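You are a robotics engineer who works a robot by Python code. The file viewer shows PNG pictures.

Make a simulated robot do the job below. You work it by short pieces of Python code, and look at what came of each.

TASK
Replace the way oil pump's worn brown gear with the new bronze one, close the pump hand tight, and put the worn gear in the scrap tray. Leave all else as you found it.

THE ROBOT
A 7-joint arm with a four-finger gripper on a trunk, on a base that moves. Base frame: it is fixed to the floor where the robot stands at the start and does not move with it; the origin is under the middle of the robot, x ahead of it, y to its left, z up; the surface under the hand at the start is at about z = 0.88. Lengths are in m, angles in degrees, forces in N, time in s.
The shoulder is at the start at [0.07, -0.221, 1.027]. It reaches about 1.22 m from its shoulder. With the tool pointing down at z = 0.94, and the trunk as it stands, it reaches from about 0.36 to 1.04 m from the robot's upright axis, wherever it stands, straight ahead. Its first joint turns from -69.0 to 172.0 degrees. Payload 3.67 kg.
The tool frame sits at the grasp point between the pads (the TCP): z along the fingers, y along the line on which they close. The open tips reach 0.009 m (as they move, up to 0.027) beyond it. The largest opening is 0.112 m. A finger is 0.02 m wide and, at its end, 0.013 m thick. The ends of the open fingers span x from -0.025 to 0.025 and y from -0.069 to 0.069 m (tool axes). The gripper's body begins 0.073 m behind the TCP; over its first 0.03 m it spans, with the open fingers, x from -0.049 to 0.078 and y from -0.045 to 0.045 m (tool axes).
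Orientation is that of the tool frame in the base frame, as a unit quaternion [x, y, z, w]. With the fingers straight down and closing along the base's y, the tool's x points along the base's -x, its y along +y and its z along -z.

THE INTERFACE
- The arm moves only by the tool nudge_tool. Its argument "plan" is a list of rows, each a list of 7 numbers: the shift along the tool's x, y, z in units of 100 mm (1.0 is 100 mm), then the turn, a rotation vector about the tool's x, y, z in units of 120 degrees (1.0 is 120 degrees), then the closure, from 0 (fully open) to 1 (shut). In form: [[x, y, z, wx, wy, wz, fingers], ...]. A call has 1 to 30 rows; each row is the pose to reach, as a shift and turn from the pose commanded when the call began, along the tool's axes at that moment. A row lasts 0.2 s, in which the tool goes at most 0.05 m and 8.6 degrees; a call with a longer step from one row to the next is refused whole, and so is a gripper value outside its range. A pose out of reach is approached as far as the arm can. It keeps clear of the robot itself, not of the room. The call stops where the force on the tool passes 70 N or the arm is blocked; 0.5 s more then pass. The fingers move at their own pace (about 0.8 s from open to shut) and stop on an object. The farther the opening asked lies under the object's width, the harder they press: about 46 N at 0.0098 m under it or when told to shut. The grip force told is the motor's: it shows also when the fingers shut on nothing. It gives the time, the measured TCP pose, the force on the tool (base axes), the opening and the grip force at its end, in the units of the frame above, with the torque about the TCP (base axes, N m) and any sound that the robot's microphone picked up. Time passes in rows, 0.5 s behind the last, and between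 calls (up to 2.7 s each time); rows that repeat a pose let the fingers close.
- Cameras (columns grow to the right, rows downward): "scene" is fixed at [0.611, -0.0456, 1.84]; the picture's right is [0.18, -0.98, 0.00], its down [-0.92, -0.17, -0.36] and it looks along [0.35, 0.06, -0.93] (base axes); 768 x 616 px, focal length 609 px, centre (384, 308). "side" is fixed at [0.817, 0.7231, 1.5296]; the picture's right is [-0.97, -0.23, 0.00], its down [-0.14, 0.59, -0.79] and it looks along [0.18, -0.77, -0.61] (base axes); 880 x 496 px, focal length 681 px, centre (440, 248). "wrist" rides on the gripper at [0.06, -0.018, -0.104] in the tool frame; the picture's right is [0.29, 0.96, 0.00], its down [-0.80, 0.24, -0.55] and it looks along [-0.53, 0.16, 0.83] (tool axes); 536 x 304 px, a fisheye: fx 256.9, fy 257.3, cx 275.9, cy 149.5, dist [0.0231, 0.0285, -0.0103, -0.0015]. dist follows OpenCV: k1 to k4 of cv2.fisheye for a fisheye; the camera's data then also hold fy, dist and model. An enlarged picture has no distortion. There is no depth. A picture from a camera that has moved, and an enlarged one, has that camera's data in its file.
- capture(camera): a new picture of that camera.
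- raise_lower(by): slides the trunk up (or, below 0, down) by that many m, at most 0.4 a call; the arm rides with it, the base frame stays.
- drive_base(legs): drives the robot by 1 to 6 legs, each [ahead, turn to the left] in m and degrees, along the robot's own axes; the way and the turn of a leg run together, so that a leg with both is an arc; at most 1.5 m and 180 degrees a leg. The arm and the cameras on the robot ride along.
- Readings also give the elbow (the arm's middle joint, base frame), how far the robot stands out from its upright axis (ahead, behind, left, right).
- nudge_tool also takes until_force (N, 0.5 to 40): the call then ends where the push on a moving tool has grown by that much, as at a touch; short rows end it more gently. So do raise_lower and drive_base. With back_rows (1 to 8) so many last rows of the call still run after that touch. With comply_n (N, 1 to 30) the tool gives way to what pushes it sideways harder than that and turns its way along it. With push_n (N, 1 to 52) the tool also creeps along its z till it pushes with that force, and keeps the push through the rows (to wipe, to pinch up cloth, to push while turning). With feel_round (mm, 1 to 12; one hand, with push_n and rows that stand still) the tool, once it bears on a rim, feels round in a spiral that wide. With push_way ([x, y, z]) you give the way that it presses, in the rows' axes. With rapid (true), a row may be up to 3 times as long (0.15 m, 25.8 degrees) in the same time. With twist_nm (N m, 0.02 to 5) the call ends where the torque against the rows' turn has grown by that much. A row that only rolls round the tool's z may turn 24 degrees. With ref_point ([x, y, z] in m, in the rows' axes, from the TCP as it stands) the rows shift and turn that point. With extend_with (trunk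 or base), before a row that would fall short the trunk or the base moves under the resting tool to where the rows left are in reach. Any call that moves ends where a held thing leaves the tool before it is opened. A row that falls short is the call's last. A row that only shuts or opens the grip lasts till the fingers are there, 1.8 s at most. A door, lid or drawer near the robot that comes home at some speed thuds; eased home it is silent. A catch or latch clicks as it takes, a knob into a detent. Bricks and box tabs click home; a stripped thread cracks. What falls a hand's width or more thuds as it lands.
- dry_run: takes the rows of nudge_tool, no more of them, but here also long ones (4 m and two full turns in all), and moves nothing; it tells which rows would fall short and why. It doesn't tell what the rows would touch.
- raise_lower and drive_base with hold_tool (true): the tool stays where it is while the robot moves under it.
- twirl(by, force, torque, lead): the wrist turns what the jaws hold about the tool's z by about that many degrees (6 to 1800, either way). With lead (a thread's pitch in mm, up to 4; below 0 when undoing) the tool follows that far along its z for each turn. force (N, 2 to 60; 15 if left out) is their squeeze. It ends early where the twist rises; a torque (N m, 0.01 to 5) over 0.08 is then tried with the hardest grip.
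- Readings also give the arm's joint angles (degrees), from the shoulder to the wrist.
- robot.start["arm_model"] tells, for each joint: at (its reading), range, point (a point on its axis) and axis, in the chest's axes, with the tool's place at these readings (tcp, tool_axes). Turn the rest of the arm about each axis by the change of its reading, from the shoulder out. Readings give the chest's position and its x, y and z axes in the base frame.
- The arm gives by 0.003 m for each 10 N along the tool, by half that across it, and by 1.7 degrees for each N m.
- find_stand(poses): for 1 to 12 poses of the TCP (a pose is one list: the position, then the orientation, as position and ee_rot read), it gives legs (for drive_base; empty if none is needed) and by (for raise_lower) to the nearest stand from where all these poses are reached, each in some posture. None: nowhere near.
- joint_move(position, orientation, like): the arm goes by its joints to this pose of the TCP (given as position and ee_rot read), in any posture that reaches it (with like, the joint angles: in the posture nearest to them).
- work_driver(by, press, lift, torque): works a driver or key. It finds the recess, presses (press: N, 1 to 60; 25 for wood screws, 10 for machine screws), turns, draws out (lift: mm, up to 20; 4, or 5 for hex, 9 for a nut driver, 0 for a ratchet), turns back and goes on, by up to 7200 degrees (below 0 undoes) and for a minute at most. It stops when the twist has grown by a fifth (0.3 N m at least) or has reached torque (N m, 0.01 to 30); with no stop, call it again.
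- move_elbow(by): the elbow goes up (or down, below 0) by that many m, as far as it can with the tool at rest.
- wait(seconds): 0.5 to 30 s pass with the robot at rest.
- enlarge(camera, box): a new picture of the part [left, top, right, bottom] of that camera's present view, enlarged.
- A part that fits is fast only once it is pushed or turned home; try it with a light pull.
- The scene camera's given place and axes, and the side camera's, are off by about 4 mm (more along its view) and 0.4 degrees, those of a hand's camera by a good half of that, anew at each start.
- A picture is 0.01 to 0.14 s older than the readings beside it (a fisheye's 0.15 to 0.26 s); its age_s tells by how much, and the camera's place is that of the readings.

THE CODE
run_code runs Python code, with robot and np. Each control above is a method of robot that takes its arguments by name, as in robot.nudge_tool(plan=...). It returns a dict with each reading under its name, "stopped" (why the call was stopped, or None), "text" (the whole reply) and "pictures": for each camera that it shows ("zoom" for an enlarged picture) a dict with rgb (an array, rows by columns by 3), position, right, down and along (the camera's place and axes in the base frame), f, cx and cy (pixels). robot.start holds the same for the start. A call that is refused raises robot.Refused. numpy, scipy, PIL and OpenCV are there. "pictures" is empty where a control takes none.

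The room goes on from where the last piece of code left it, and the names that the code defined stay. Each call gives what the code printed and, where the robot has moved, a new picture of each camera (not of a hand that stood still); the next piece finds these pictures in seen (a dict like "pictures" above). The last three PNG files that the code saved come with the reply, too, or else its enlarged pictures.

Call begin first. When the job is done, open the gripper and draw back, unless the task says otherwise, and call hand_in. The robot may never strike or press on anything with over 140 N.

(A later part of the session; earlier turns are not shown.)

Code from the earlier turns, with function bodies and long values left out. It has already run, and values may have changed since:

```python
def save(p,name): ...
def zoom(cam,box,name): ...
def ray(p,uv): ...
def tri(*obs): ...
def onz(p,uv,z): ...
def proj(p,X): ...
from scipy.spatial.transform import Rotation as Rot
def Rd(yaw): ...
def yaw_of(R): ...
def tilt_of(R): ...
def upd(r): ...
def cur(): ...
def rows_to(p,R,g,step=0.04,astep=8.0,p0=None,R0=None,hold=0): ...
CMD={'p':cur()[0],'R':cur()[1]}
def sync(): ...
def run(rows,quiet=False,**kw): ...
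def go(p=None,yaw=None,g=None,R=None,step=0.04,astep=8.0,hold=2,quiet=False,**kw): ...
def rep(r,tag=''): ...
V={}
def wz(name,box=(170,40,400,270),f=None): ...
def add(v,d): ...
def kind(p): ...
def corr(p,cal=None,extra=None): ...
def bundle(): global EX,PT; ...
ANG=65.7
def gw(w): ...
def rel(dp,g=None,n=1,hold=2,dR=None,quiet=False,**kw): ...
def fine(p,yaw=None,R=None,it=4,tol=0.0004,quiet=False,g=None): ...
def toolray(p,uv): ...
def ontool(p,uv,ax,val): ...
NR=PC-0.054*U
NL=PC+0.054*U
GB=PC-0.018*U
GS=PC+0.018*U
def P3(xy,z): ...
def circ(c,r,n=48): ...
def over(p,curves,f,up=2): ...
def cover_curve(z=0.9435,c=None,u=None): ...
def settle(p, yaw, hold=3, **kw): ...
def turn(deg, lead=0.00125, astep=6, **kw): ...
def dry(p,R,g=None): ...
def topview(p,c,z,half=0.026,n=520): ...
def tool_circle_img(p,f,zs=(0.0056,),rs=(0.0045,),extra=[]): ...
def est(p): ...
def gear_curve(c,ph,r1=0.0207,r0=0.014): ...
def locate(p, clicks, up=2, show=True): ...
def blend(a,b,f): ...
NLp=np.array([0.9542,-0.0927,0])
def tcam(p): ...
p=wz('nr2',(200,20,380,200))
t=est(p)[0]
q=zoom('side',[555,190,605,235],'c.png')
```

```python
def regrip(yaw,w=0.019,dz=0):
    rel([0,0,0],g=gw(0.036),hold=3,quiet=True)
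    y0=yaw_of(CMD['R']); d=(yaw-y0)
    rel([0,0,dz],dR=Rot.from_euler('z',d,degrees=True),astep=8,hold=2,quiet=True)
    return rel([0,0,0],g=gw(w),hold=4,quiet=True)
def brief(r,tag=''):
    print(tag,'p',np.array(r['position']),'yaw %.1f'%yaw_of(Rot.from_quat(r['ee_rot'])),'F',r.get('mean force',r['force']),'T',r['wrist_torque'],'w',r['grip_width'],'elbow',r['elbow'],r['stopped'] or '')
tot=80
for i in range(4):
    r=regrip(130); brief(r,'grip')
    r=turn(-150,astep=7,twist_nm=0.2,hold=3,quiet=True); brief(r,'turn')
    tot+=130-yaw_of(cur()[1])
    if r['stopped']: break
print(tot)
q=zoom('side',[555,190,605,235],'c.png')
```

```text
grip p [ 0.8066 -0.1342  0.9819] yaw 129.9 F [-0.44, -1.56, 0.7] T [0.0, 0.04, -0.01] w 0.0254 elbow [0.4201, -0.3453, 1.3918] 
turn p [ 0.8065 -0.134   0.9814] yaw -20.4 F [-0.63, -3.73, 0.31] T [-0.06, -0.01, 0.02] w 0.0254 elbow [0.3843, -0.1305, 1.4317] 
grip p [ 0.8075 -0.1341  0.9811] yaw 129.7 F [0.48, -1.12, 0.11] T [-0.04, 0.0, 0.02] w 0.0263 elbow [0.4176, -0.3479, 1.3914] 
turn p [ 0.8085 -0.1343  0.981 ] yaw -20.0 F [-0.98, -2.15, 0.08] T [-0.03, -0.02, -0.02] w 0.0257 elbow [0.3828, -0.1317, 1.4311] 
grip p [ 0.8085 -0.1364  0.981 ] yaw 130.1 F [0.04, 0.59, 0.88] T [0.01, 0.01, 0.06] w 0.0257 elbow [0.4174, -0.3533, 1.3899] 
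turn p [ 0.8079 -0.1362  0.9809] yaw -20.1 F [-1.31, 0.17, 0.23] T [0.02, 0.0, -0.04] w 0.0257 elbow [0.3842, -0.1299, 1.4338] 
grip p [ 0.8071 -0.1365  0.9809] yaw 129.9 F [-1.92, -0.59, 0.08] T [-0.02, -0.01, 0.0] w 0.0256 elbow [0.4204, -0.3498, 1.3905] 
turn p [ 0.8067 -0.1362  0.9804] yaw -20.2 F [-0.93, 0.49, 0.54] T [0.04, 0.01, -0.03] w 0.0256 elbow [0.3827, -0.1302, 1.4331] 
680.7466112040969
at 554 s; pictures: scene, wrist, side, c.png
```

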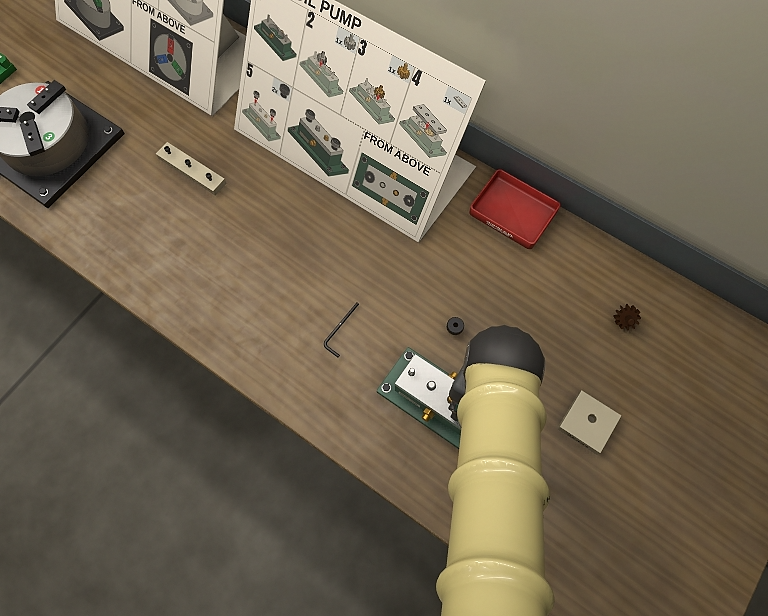

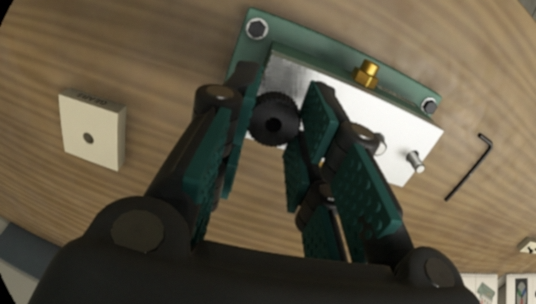

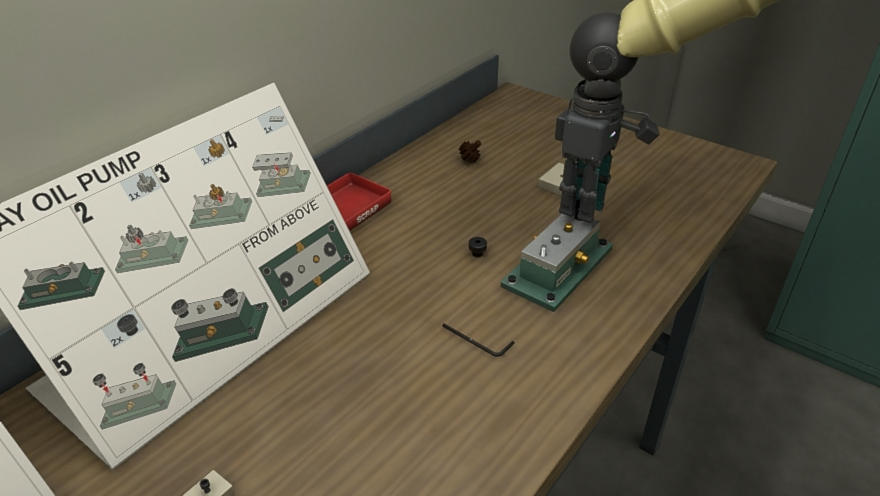

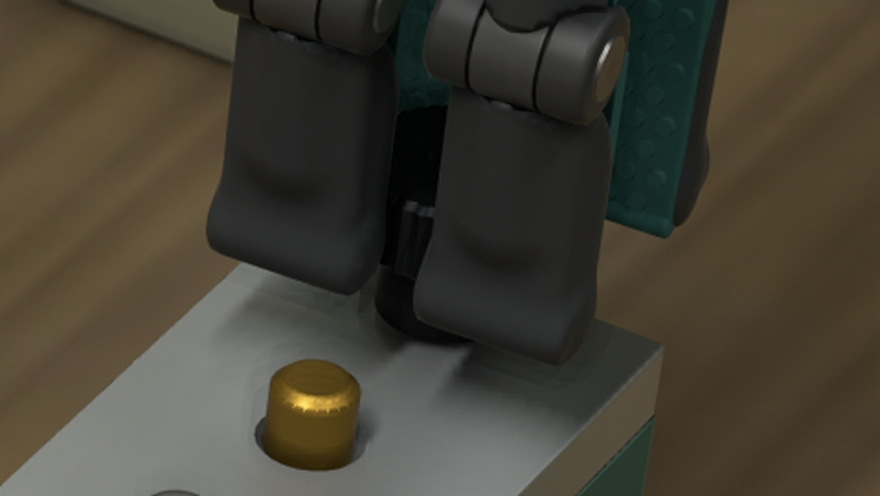

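```python
for i in range(6):
    r=regrip(130); brief(r,'grip')
    r=turn(-150,astep=6,twist_nm=0.2,hold=3,quiet=True); brief(r,'turn')
    tot+=130-yaw_of(cur()[1])
    if r['stopped']: break
print(tot)
q=zoom('side',[555,190,605,235],'c.png')
```

```text
grip p [ 0.8073 -0.1351  0.9818] yaw 129.9 F [0.28, 0.02, 0.49] T [0.03, -0.01, 0.03] w 0.0258 elbow [0.4207, -0.3495, 1.3906] 
turn p [ 0.8083 -0.1354  0.9799] yaw -20.1 F [-0.94, -1.93, 0.04] T [-0.01, 0.02, -0.01] w 0.0258 elbow [0.385, -0.1297, 1.4293] 
grip p [ 0.8075 -0.1359  0.9806] yaw 129.9 F [-2.53, -1.29, 0.07] T [0.02, 0.02, -0.03] w 0.0258 elbow [0.4189, -0.3496, 1.3887] 
turn p [ 0.8071 -0.1356  0.9801] yaw -20.4 F [-0.48, -2.6, 0.45] T [-0.03, 0.02, -0.01] w 0.0258 elbow [0.3833, -0.1298, 1.4312] 
grip p [ 0.8067 -0.1344  0.9801] yaw 129.7 F [-0.32, 0.01, 0.31] T [0.05, 0.0, 0.0] w 0.0258 elbow [0.4203, -0.3491, 1.3898] 
 t 591.9 p [ 0.8082 -0.1349  0.9783] yaw 15.6 tilt [ 0.6 -0. ] F [-1.4, -0.2, 0.6] T [0.0, 0.0, -0.15] w 0.0258 gf 27.8 j7 -8.3 STOP stopped in row 20: the torque grew by the amount asked; the commanded pose is now the measured one
    ['stopped in row 20: the torque grew by the amount asked; the commanded pose is now the measured one']
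    err mm [0. 0. 0.] deg [0. 0. 0.]
turn p [ 0.8082 -0.1349  0.9783] yaw 15.6 F [-1.4, -0.2, 0.6] T [0.0, 0.0, -0.15] w 0.0258 elbow [0.3911, -0.1867, 1.4362] stopped in row 20: the torque grew by the amount asked; the commanded pose is now the measured one
1095.660141114113
at 592 s; pictures: scene, wrist, side, c.png
```

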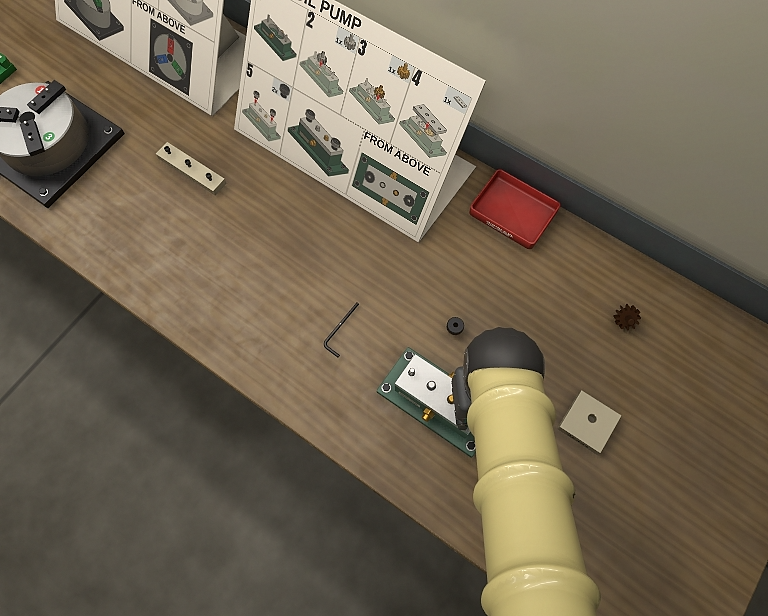

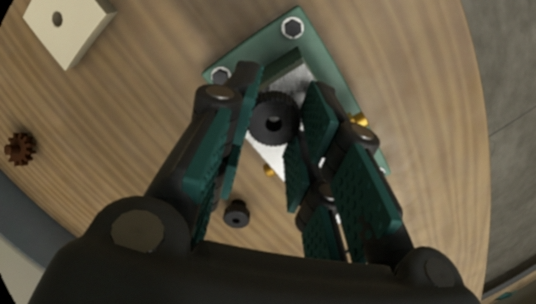

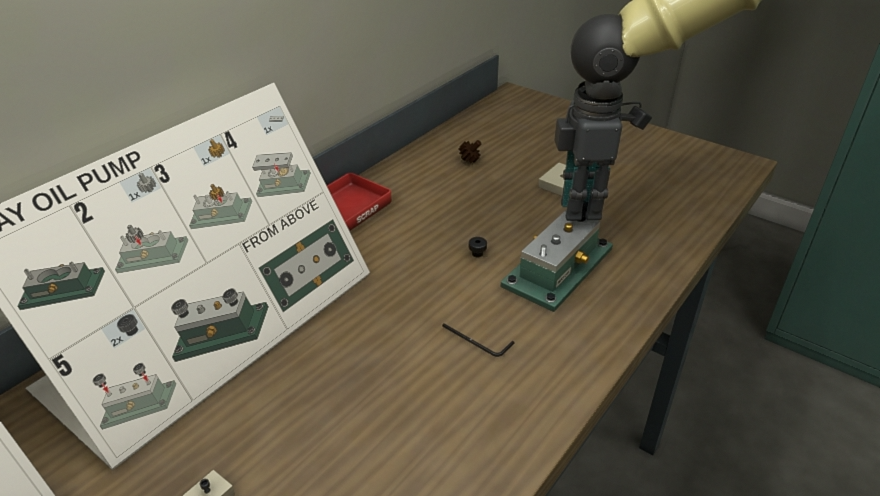

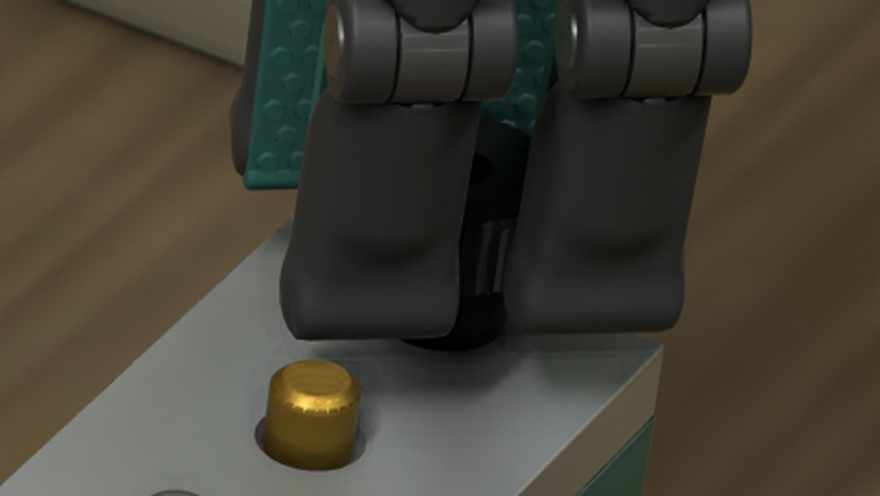

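```python
rel([0,0,0],g=gw(0.042),hold=4,quiet=True)
rel([0,0,0.04],step=0.01,quiet=True)
sync()
go(P3(NLp,1.01),yaw=ANG,step=0.03,hold=3)
q=zoom('side',[555,190,605,235],'c.png')
CMD['p']=0.4*CMD['p']+0.6*cur()[0]
go(P3(NLp,0.9185),yaw=ANG,step=0.012,hold=3)
p=wz('pn2',(220,70,340,190)); tool_circle_img(tcam(p),'b.png',(0.0105,0.0105),(0.0042,0.014))
```

```text
t 597.2 p [ 0.9545 -0.0949  1.0086] yaw 65.5 tilt [0.1 0.1] F [0.57, 0.02, -0.13] T [-0.03, -0.01, 0.01] w 0.0416 gf 0.0 j7 -50.4  
    err mm [ 0.3 -2.2 -1.4] deg [ 0.06 -0.1  -0.2 ]
 t 599.5 p [ 0.955  -0.0948  0.9186] yaw 65.5 tilt [0. 0.] F [0.46, 0.05, -0.53] T [0.0, -0.05, 0.02] w 0.0416 gf 0.1 j7 -49.7  
    err mm [ 0.8 -2.1  0.1] deg [-0.   0.  -0.2]
at 600 s; pictures: scene, wrist, side, c.png, b.png
```

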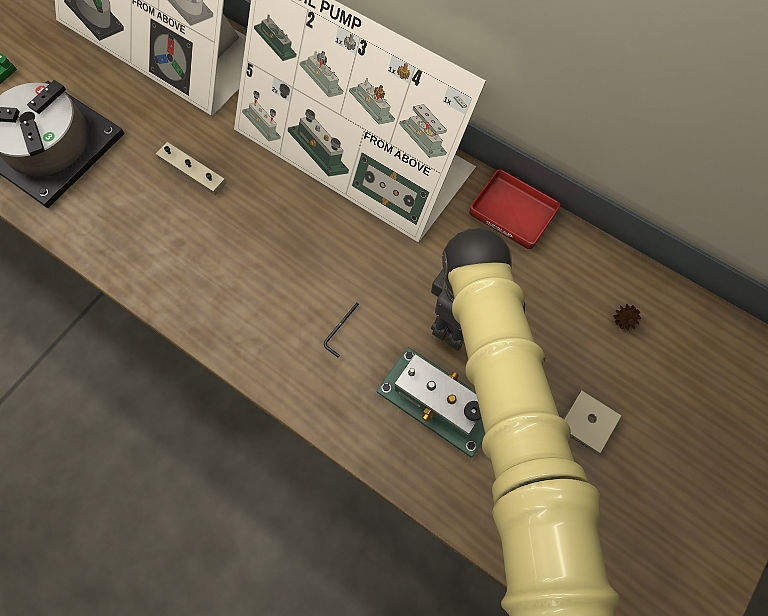

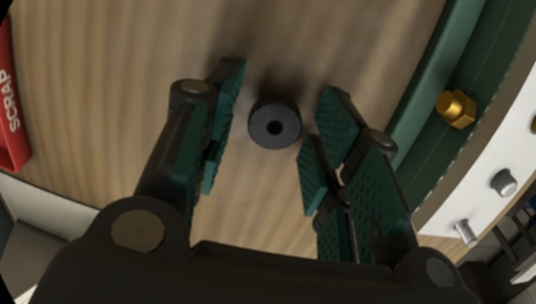

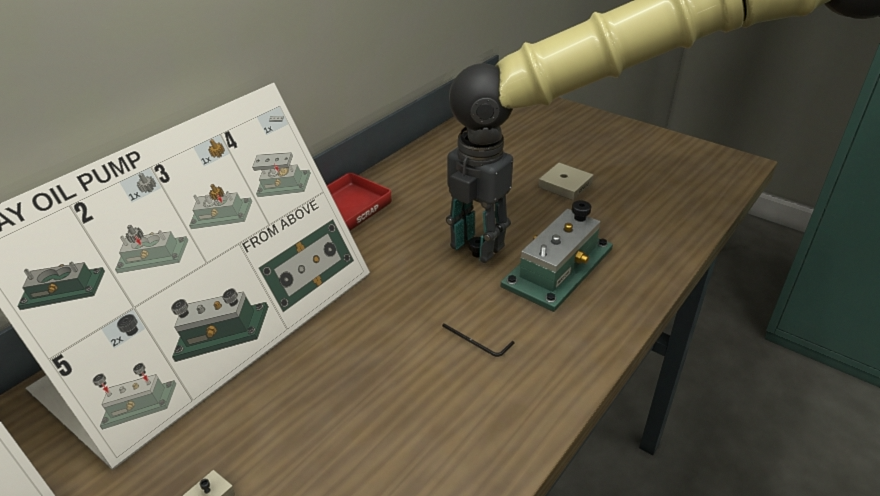

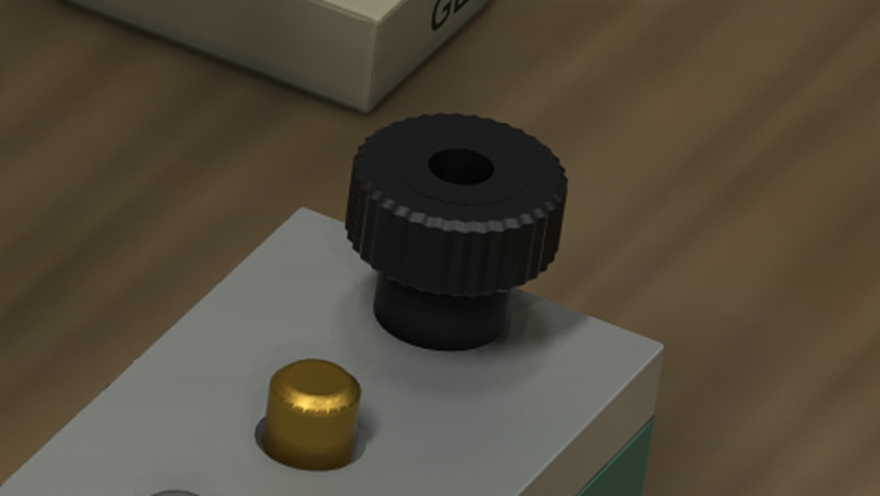

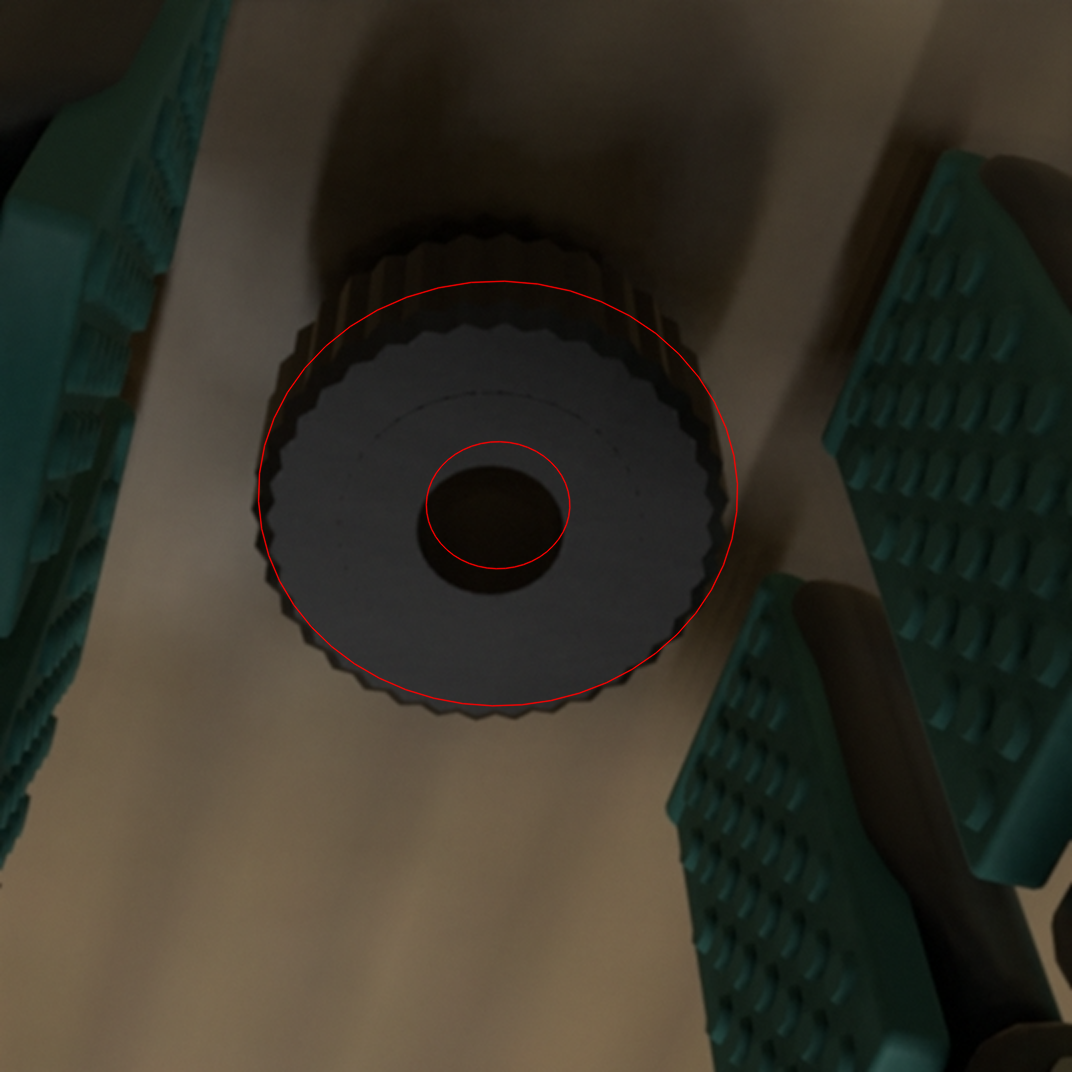

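```python
e=ontool(tcam(V['pn2']),(490/2-0.25,530/2-0.25),2,0.0105)-ontool(tcam(V['n5']),(437/2-0.25,464/2-0.25),2,0.0105); print(e*1000)
rel(CMD['R'].apply([e[0],e[1],0]),g=gw(0.033),hold=3)
rel([0,0,0],g=gw(0.0255),hold=4,quiet=True)
rel([0,0,0],g=gw(0.019),hold=4)
rel([0,0,0.10],step=0.02,quiet=True)
sync()
NLt=NL+np.array([-0.0007,0.0004,0])
go(P3(NLt,1.012),yaw=ANG,step=0.03,hold=3)
CMD['p']=0.4*CMD['p']+0.6*cur()[0]
go(P3(NLt,0.9975),yaw=ANG,step=0.005,hold=3)
p=wz('nl1',(200,0,380,180)); print((est(p)[0]-NL)*1000,(est(p)[1]-NL)*1000)
over(p,[cover_curve(),circ(P3(GB,0.9524),0.0045),circ(P3(GS,0.9524),0.0045),circ(P3(NL,0.9595),0.004)],'a.png')
q=zoom('side',[518,220,568,265],'b.png'); t=est(p)[0]
over(q,[circ(P3(NL,0.9595),0.004),circ(P3(NL,0.9435),0.004),circ(P3(NL,t[2]-0.0355),0.0083)],'b.png',up=1)
```

```text
[-1.8686  1.0003  0.    ]
 t 600.4 p [ 0.955  -0.0929  0.918 ] yaw 65.5 tilt [0. 0.] F [-0.05, 0.21, -0.08] T [0.01, 0.0, -0.01] w 0.0322 gf 0.0 j7 -49.6  
    err mm [ 0.9 -2.3 -0.5] deg [-0.   0.  -0.2]
 t 603.2 p [ 0.9539 -0.0904  0.9179] yaw 65.5 tilt [0.  0.2] F [-0.45, 0.19, 0.41] T [0.0, -0.02, -0.02] w 0.0255 gf 28.0 j7 -49.6  
    err mm [-0.2  0.2 -0.6] deg [ 0.16 -0.03 -0.2 ]
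 t 606.5 p [ 0.85   -0.0391  1.011 ] yaw 65.8 tilt [-0.  -0.2] F [-0.27, 0.2, -0.95] T [0.01, -0.08, -0.01] w 0.0255 gf 27.7 j7 -44.5  
    err mm [-2.4 -2.  -1. ] deg [-0.16  0.03  0.12]
 t 607.8 p [ 0.8539 -0.0364  0.9987] yaw 65.8 tilt [-0.  -0.2] F [-0.25, -0.06, -0.61] T [-0.04, 0.01, 0.03] w 0.0255 gf 27.6 j7 -44.4  
    err mm [1.5 0.7 1.2] deg [-0.16  0.03  0.12]
[  0.584    0.4599 999.0412] [  0.3899  -0.1644 999.3825]
at 608 s; pictures: scene, wrist, side, a.png, b.png
```

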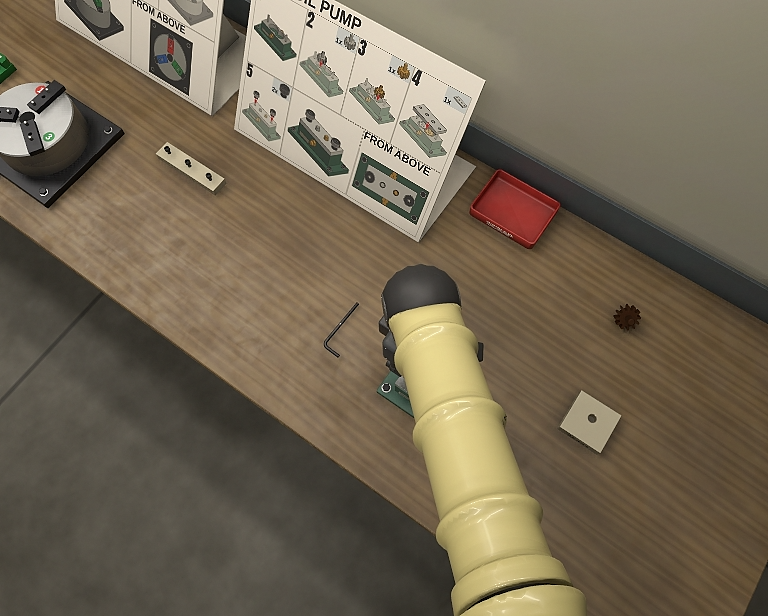

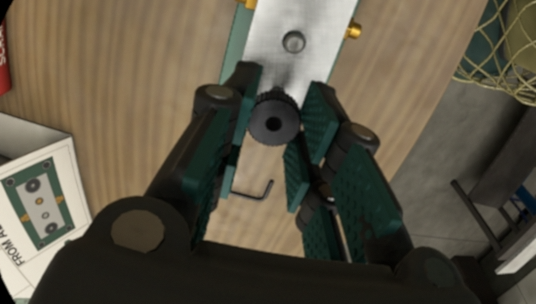

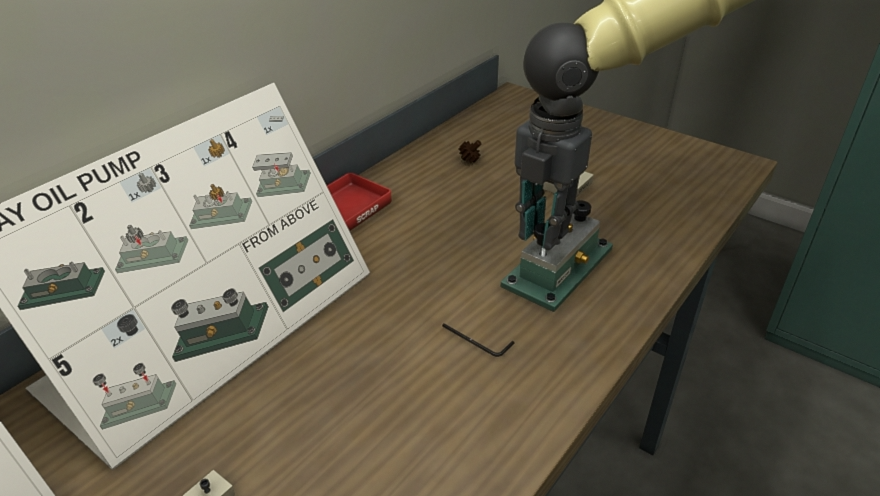

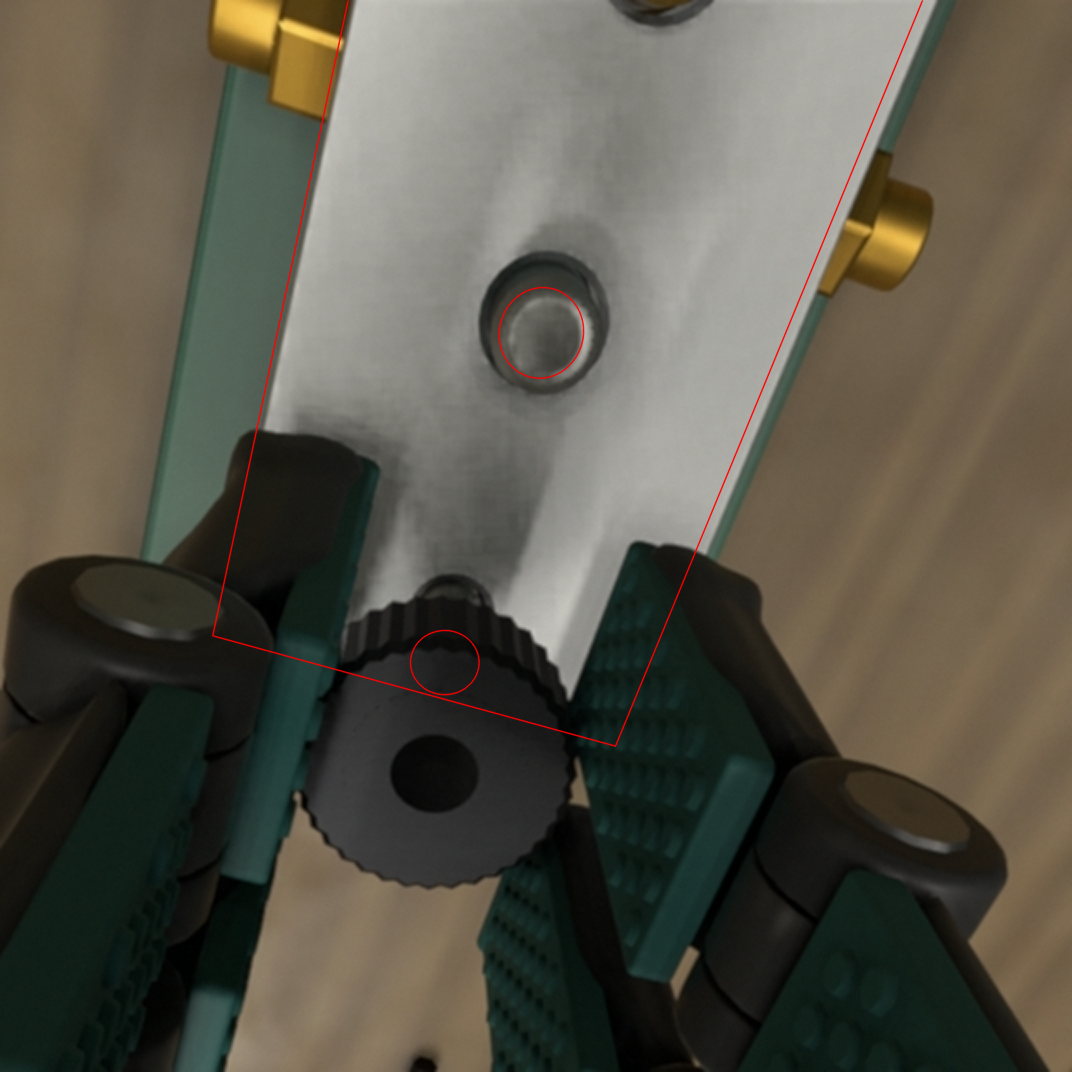

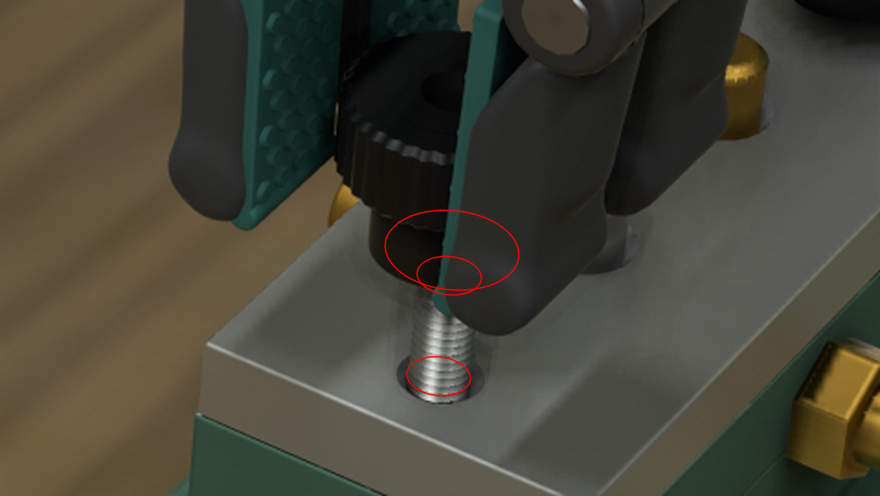

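```python
rel([-0.0017,0.0008,-0.002],hold=3)
q=zoom('side',[518,220,568,265],'b.png')
r=rel([0,0,-0.018],step=0.0007,hold=0,until_force=3)
q=zoom('side',[518,220,568,265],'c.png')
rel([0,0,0],hold=3)
```

```text
t 608.7 p [ 0.8514 -0.0359  0.9957] yaw 65.8 tilt [-0.  -0.2] F [-0.16, -0.02, -0.77] T [0.04, 0.0, -0.01] w 0.0255 gf 27.9 j7 -44.3  
    err mm [0.7 0.4 0.2] deg [-0.16  0.03  0.12]
 t 613.5 p [ 0.8514 -0.0365  0.9832] yaw 65.8 tilt [-0.  -0.2] F [-2.0, -0.6, -0.7] T [-0.01, -0.02, 0.0] w 0.0255 gf 27.9 j7 -44.1 STOP stopped in row 22: the force on the tool changed by as much as was asked; the commanded pose now lies on the row's line, as far along as the tool got
    ["stopped in row 22: the force on the tool changed by as much as was asked; the commanded pose now lies on the row's line, as far along as the tool got"]
    err mm [0. 0. 0.] deg [0. 0. 0.]
 t 614.4 p [ 0.8514 -0.0365  0.9832] yaw 65.8 tilt [-0.  -0.2] F [-1.63, -1.08, -0.65] T [-0.02, -0.06, 0.01] w 0.0255 gf 28.1 j7 -44.1  
    err mm [0. 0. 0.] deg [0. 0. 0.]
at 614 s; pictures: scene, wrist, side, b.png, c.png
```

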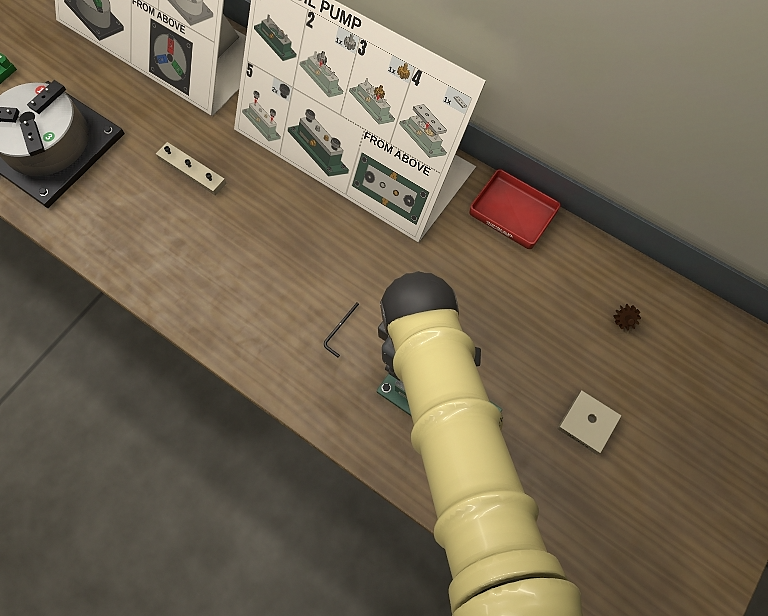

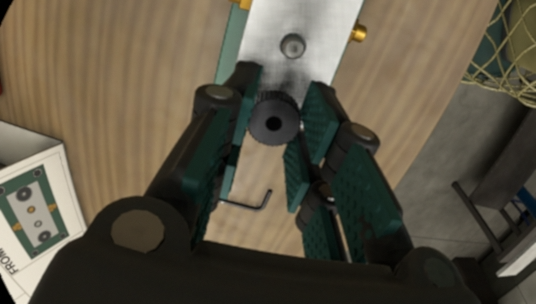

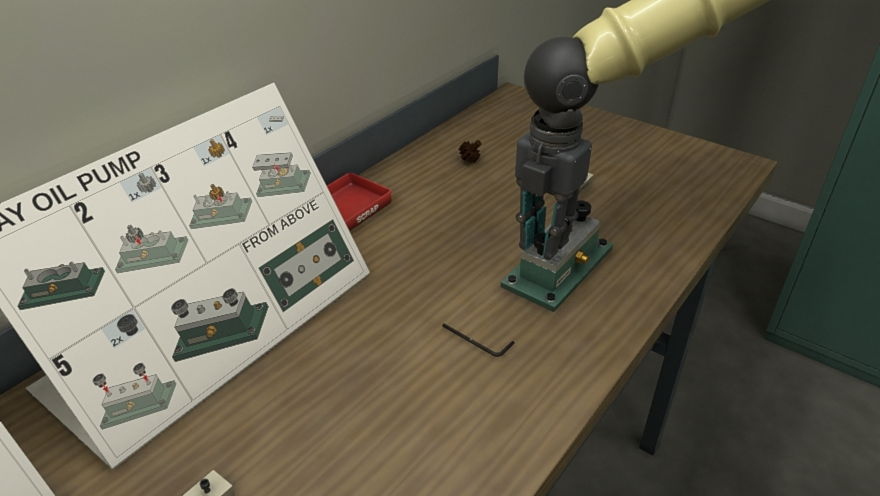

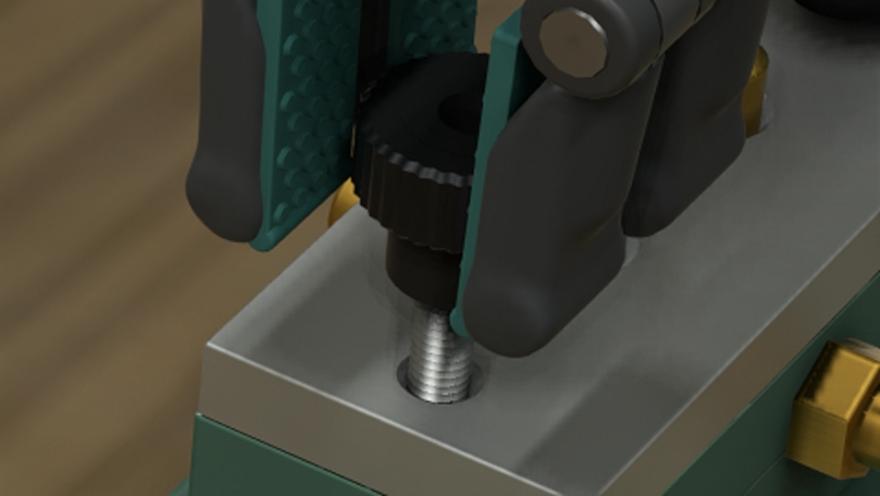

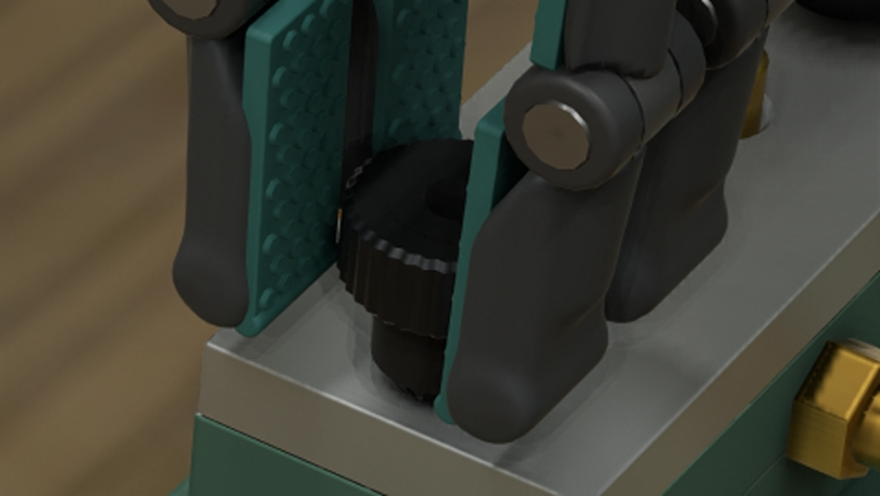

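```python
rel([-0.0002,-0.0001,-0.001],hold=3)
r=turn(-80,astep=6,twist_nm=0.2,hold=3,quiet=True); brief(r,'turn')
tot=80
if not r['stopped']:
  for i in range(9):
    r=regrip(130); brief(r,'grip')
    r=turn(-150,astep=6,twist_nm=0.2,hold=3,quiet=True); brief(r,'turn')
    tot+=130-yaw_of(cur()[1])
    if r['stopped']: break
print(tot)
q=zoom('side',[518,220,568,265],'c.png')
```

```text
t 615.3 p [ 0.8514 -0.0364  0.9832] yaw 65.8 tilt [ 0.1 -0.1] F [-0.81, -2.19, -0.05] T [-0.02, -0.05, 0.01] w 0.0255 gf 27.9 j7 -44.1  
    err mm [0.2 0.2 1. ] deg [ 0.06 -0.1   0.  ]
turn p [ 0.8527 -0.0373  0.9828] yaw -14.0 F [3.55, -2.33, 3.06] T [-0.01, 0.01, 0.0] w 0.0255 elbow [0.4171, -0.1053, 1.3955] 
grip p [ 0.8521 -0.0365  0.9805] yaw 130.0 F [-1.0, -0.3, 0.67] T [-0.04, 0.07, 0.02] w 0.0253 elbow [0.4633, -0.2759, 1.3633] 
turn p [ 0.8526 -0.0372  0.9808] yaw -19.8 F [-0.25, -3.31, 0.22] T [-0.09, 0.03, 0.01] w 0.0253 elbow [0.4176, -0.1022, 1.3959] 
grip p [ 0.8515 -0.0363  0.981 ] yaw 129.9 F [-1.02, 0.33, 0.76] T [0.01, 0.05, -0.03] w 0.0253 elbow [0.4687, -0.2834, 1.3575] 
turn p [ 0.8517 -0.0371  0.9804] yaw -20.0 F [0.65, -2.71, 0.89] T [-0.03, 0.08, 0.02] w 0.0253 elbow [0.4194, -0.107, 1.3954] 
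grip p [ 0.8526 -0.0358  0.9807] yaw 130.1 F [-1.25, -1.09, 0.12] T [-0.06, 0.0, 0.04] w 0.0252 elbow [0.466, -0.2812, 1.3562] 
turn p [ 0.8521 -0.037   0.9802] yaw -20.3 F [3.19, -3.0, 3.01] T [-0.03, 0.03, 0.02] w 0.0252 elbow [0.4191, -0.108, 1.3945] 
grip p [ 0.8508 -0.0362  0.9787] yaw 129.9 F [-0.29, -1.04, -0.12] T [0.0, -0.08, 0.01] w 0.0256 elbow [0.4669, -0.2842, 1.3609] 
turn p [ 0.8525 -0.0358  0.9781] yaw -20.1 F [3.18, -2.32, -0.19] T [-0.06, -0.05, 0.0] w 0.0256 elbow [0.4167, -0.1055, 1.3962] 
grip p [ 0.8521 -0.037   0.9791] yaw 130.2 F [-1.68, -0.71, 0.3] T [-0.03, 0.01, 0.0] w 0.0254 elbow [0.468, -0.2838, 1.3557] 
turn p [ 0.852  -0.0369  0.9786] yaw -20.1 F [-0.67, -2.77, -0.39] T [0.01, 0.02, -0.01] w 0.0254 elbow [0.4185, -0.1062, 1.3957] 
grip p [ 0.8519 -0.0367  0.9787] yaw 130.1 F [0.38, 0.89, -0.13] T [0.0, -0.03, 0.0] w 0.0257 elbow [0.4713, -0.2881, 1.353] 
turn p [ 0.8517 -0.0371  0.977 ] yaw -20.1 F [2.72, -2.58, 0.01] T [0.05, -0.01, 0.02] w 0.0252 elbow [0.418, -0.1078, 1.3938] 
grip p [ 0.8504 -0.0365  0.9769] yaw 130.2 F [-1.05, 0.29, -0.13] T [0.01, 0.0, 0.01] w 0.0255 elbow [0.4674, -0.2835, 1.3543] 
 t 707.6 p [ 0.853  -0.0352  0.9784] yaw 27.1 tilt [-0.  -0.5] F [2.1, -0.1, 0.3] T [-0.13, -0.03, -0.08] w 0.0255 gf 23.9 j7 -8.9 STOP stopped in row 19: the torque grew by the amount asked; the commanded pose is now the measured one
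    ['stopped in row 19: the torque grew by the amount asked; the commanded pose is now the measured one']
    err mm [0. 0. 0.] deg [0. 0. 0.]
turn p [ 0.853  -0.0352  0.9784] yaw 27.1 F [2.1, -0.1, 0.3] T [-0.13, -0.03, -0.08] w 0.0255 elbow [0.4319, -0.1662, 1.3952] stopped in row 19: the torque grew by the amount asked; the commanded pose is now the measured one
1083.5027363242384
at 708 s; pictures: scene, wrist, side, c.png
```

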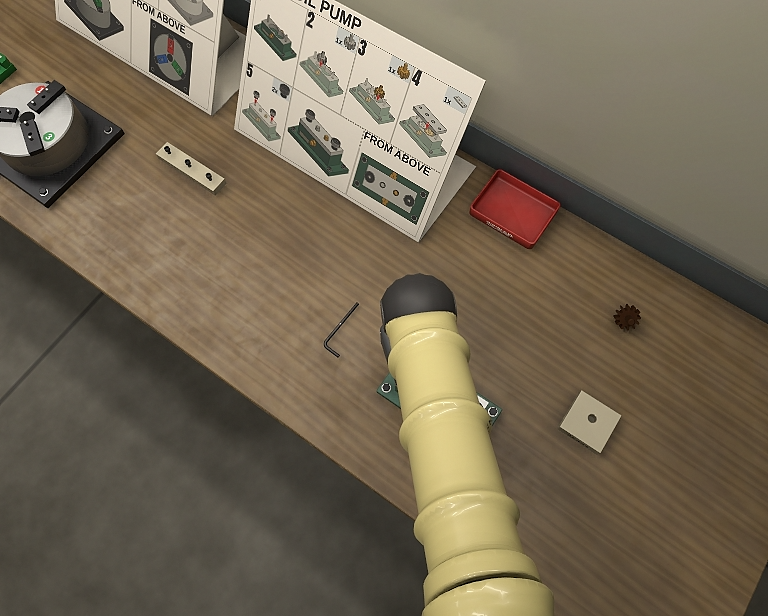

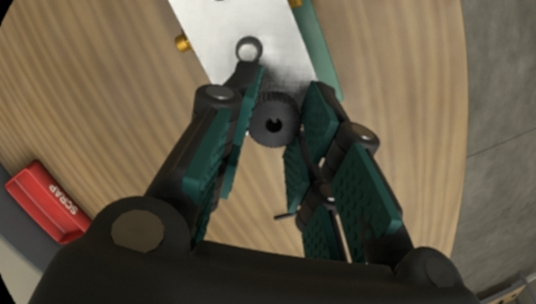

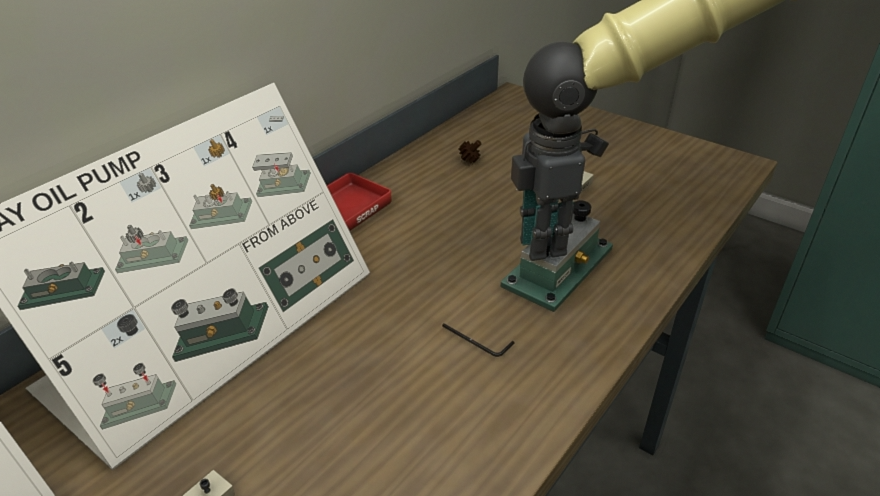

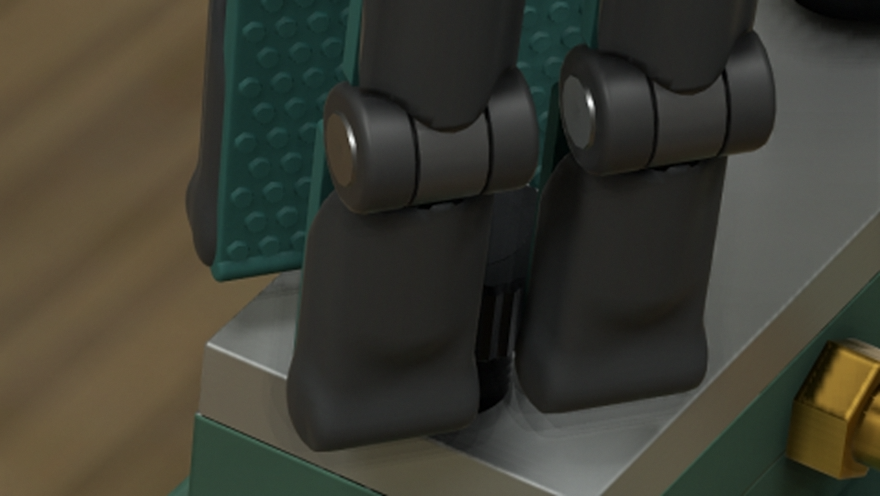

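```python
r=regrip(95,w=0.0,dz=0.0005); brief(r,'grip'); print(r['grip_force'])
def tighten(limit,maxn=14,stepdeg=2.0):
    for i in range(maxn):
        r=rel([0,0,0],dR=Rot.from_euler('z',-stepdeg,degrees=True),astep=1.01,hold=2,quiet=True)
        print('cmd %.1f'%yaw_of(CMD['R']),'yaw %.1f'%yaw_of(cur()[1]),'T',r['wrist_torque'],'F',r.get('mean force',r['force']),'w',r['grip_width'],[l for l in r['text'].split('\n') if 'sound' in l or 'heard' in l])
        if abs(r['wrist_torque'][2])>limit or r['stopped']: break
    return r
wz('t0',(235,85,315,165),'a.png')
r=tighten(0.6)
wz('t1',(235,85,315,165),'b.png')
```

```text
grip p [ 0.852  -0.0359  0.9788] yaw 95.5 F [-1.71, -1.61, 1.06] T [-0.03, 0.04, 0.05] w 0.0256 elbow [0.4539, -0.2479, 1.3752] 
46.1
cmd 93.0 yaw 93.6 T [0.02, -0.01, 0.09] F [-3.85, -3.07, 0.65] w 0.0256 []
cmd 91.0 yaw 91.8 T [-0.01, 0.03, 0.12] F [-2.84, -3.01, 1.04] w 0.0256 []
cmd 89.0 yaw 89.8 T [0.0, -0.03, 0.13] F [-0.06, -2.57, 0.84] w 0.0256 []
cmd 87.0 yaw 87.7 T [0.01, 0.01, 0.13] F [-3.51, -2.56, 1.03] w 0.0256 []
cmd 85.0 yaw 85.9 T [0.0, -0.01, 0.13] F [-3.13, -2.6, 0.1] w 0.0256 []
cmd 83.0 yaw 84.0 T [0.0, -0.03, 0.16] F [-3.24, -3.46, 0.8] w 0.0256 []
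cmd 81.0 yaw 81.8 T [0.04, -0.06, 0.17] F [-0.52, -3.38, 0.35] w 0.0256 []
cmd 79.0 yaw 79.9 T [0.01, 0.0, 0.14] F [0.15, -2.85, 0.74] w 0.0256 []
cmd 77.0 yaw 77.8 T [-0.01, 0.01, 0.18] F [0.14, -3.3, 0.0] w 0.0256 []
cmd 75.0 yaw 75.9 T [-0.13, -0.06, 0.19] F [0.29, -3.38, -0.08] w 0.0256 []
cmd 73.0 yaw 74.2 T [-0.04, -0.01, 0.2] F [-0.34, -2.79, 0.24] w 0.0256 []
cmd 71.0 yaw 72.0 T [-0.04, 0.06, 0.2] F [-0.86, -0.24, 0.6] w 0.0256 []
cmd 69.0 yaw 69.8 T [-0.02, -0.01, 0.22] F [-0.52, -0.25, 0.62] w 0.0256 []
cmd 67.0 yaw 68.0 T [-0.02, -0.01, 0.19] F [-0.19, -2.6, 0.62] w 0.0256 []
at 725 s; pictures: scene, wrist, side, a.png, b.png
```

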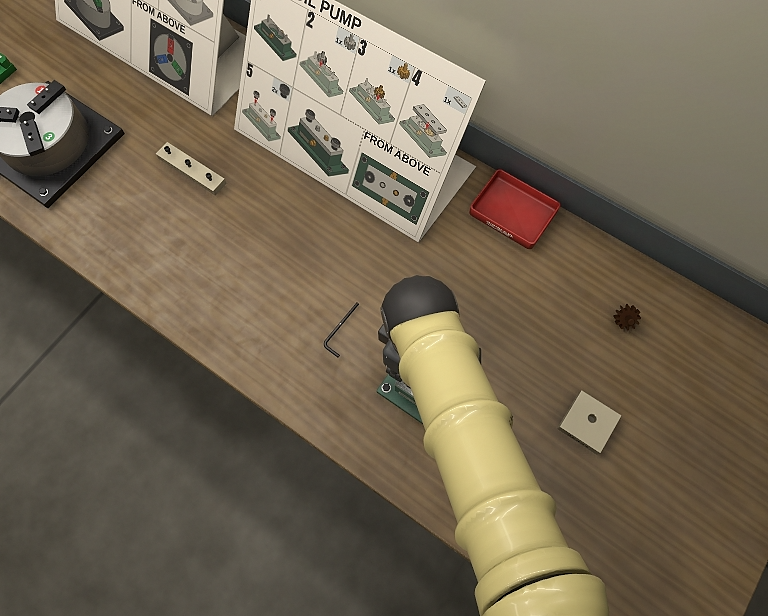

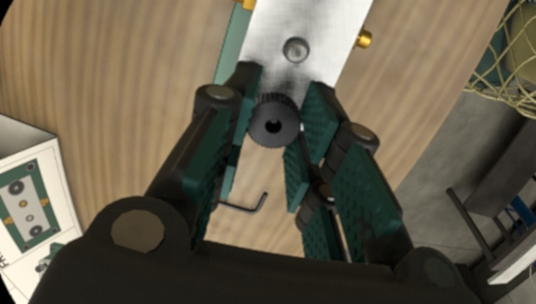

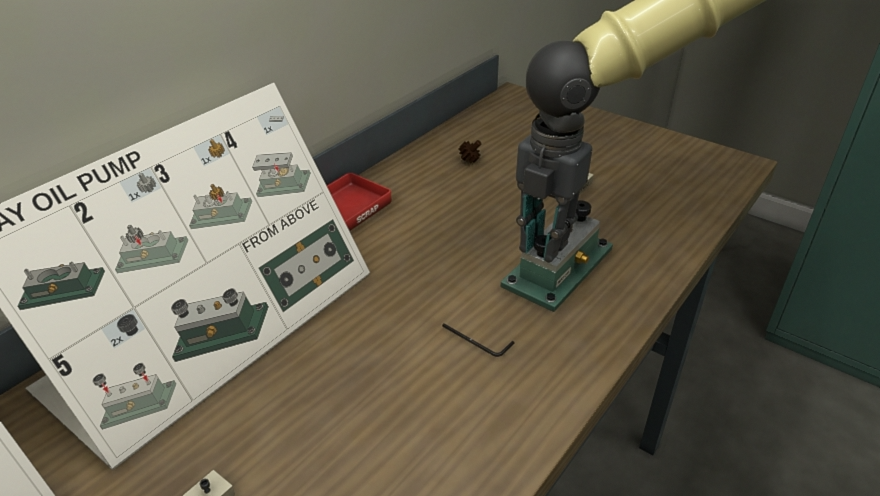

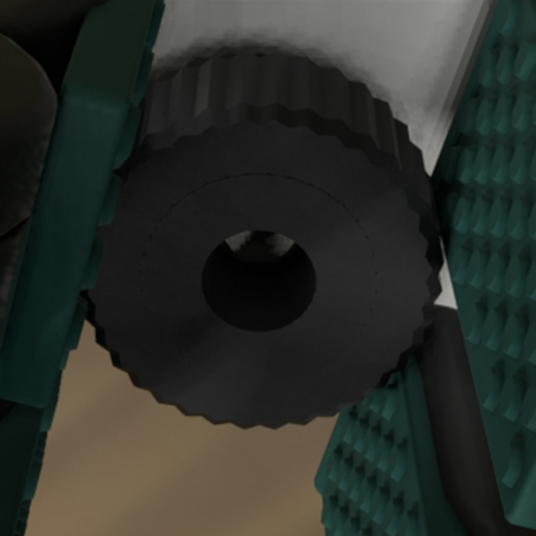

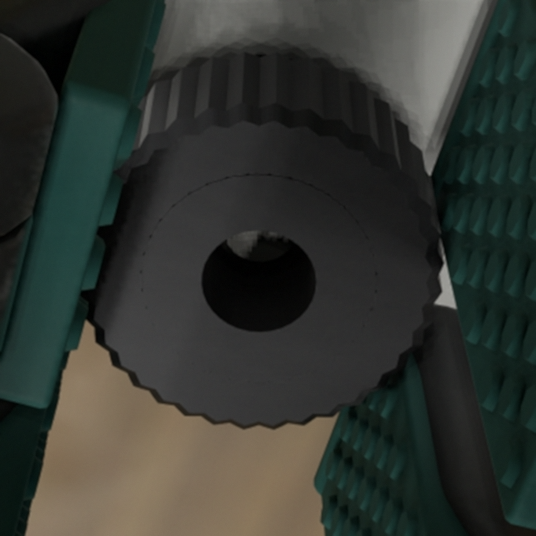

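```python
r=tighten(0.6,maxn=16,stepdeg=4.0)
wz('t2',(235,85,315,165),'b.png')
```

```text
cmd 63.0 yaw 64.3 T [-0.03, -0.03, 0.21] F [-0.02, -1.65, 0.98] w 0.0256 []
cmd 59.0 yaw 60.2 T [-0.06, 0.04, 0.26] F [-0.39, -2.65, 0.74] w 0.0256 []
cmd 55.0 yaw 56.1 T [0.01, 0.0, 0.29] F [-0.41, -3.84, 0.51] w 0.0256 []
cmd 51.0 yaw 52.4 T [0.0, -0.04, 0.31] F [-3.4, -1.44, 0.14] w 0.0256 []
cmd 47.0 yaw 48.0 T [0.0, -0.03, 0.28] F [-3.09, -2.7, -0.35] w 0.0256 []
cmd 43.0 yaw 44.0 T [-0.01, -0.05, 0.35] F [0.02, -3.63, -0.36] w 0.0256 []
cmd 39.0 yaw 40.1 T [-0.03, -0.02, 0.37] F [0.18, -3.34, 0.07] w 0.0256 []
cmd 35.0 yaw 36.4 T [-0.29, -0.03, 0.39] F [-1.8, -2.54, 0.23] w 0.0256 []
cmd 31.0 yaw 32.2 T [-0.25, -0.08, 0.39] F [0.04, -4.13, 0.32] w 0.0256 []
cmd 27.0 yaw 28.4 T [-0.22, -0.02, 0.35] F [-0.06, -2.39, 0.88] w 0.0256 []
cmd 23.0 yaw 24.5 T [-0.21, -0.05, 0.45] F [0.47, -2.87, 0.2] w 0.0256 []
cmd 19.0 yaw 20.5 T [-0.23, -0.07, 0.45] F [-0.44, -3.06, -0.01] w 0.0256 []
cmd 15.0 yaw 16.4 T [0.11, 0.02, 0.48] F [-0.18, -3.82, 0.2] w 0.0256 []
cmd 11.0 yaw 12.7 T [-0.34, -0.04, 0.46] F [-4.89, -1.49, -0.12] w 0.0256 []
cmd 7.0 yaw 8.4 T [-0.01, 0.03, 0.35] F [-0.67, 0.21, 0.17] w 0.0256 []
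cmd 3.0 yaw 4.5 T [-0.03, -0.05, 0.57] F [-1.14, 1.61, 0.62] w 0.0256 []
at 747 s; pictures: scene, wrist, side, b.png
```

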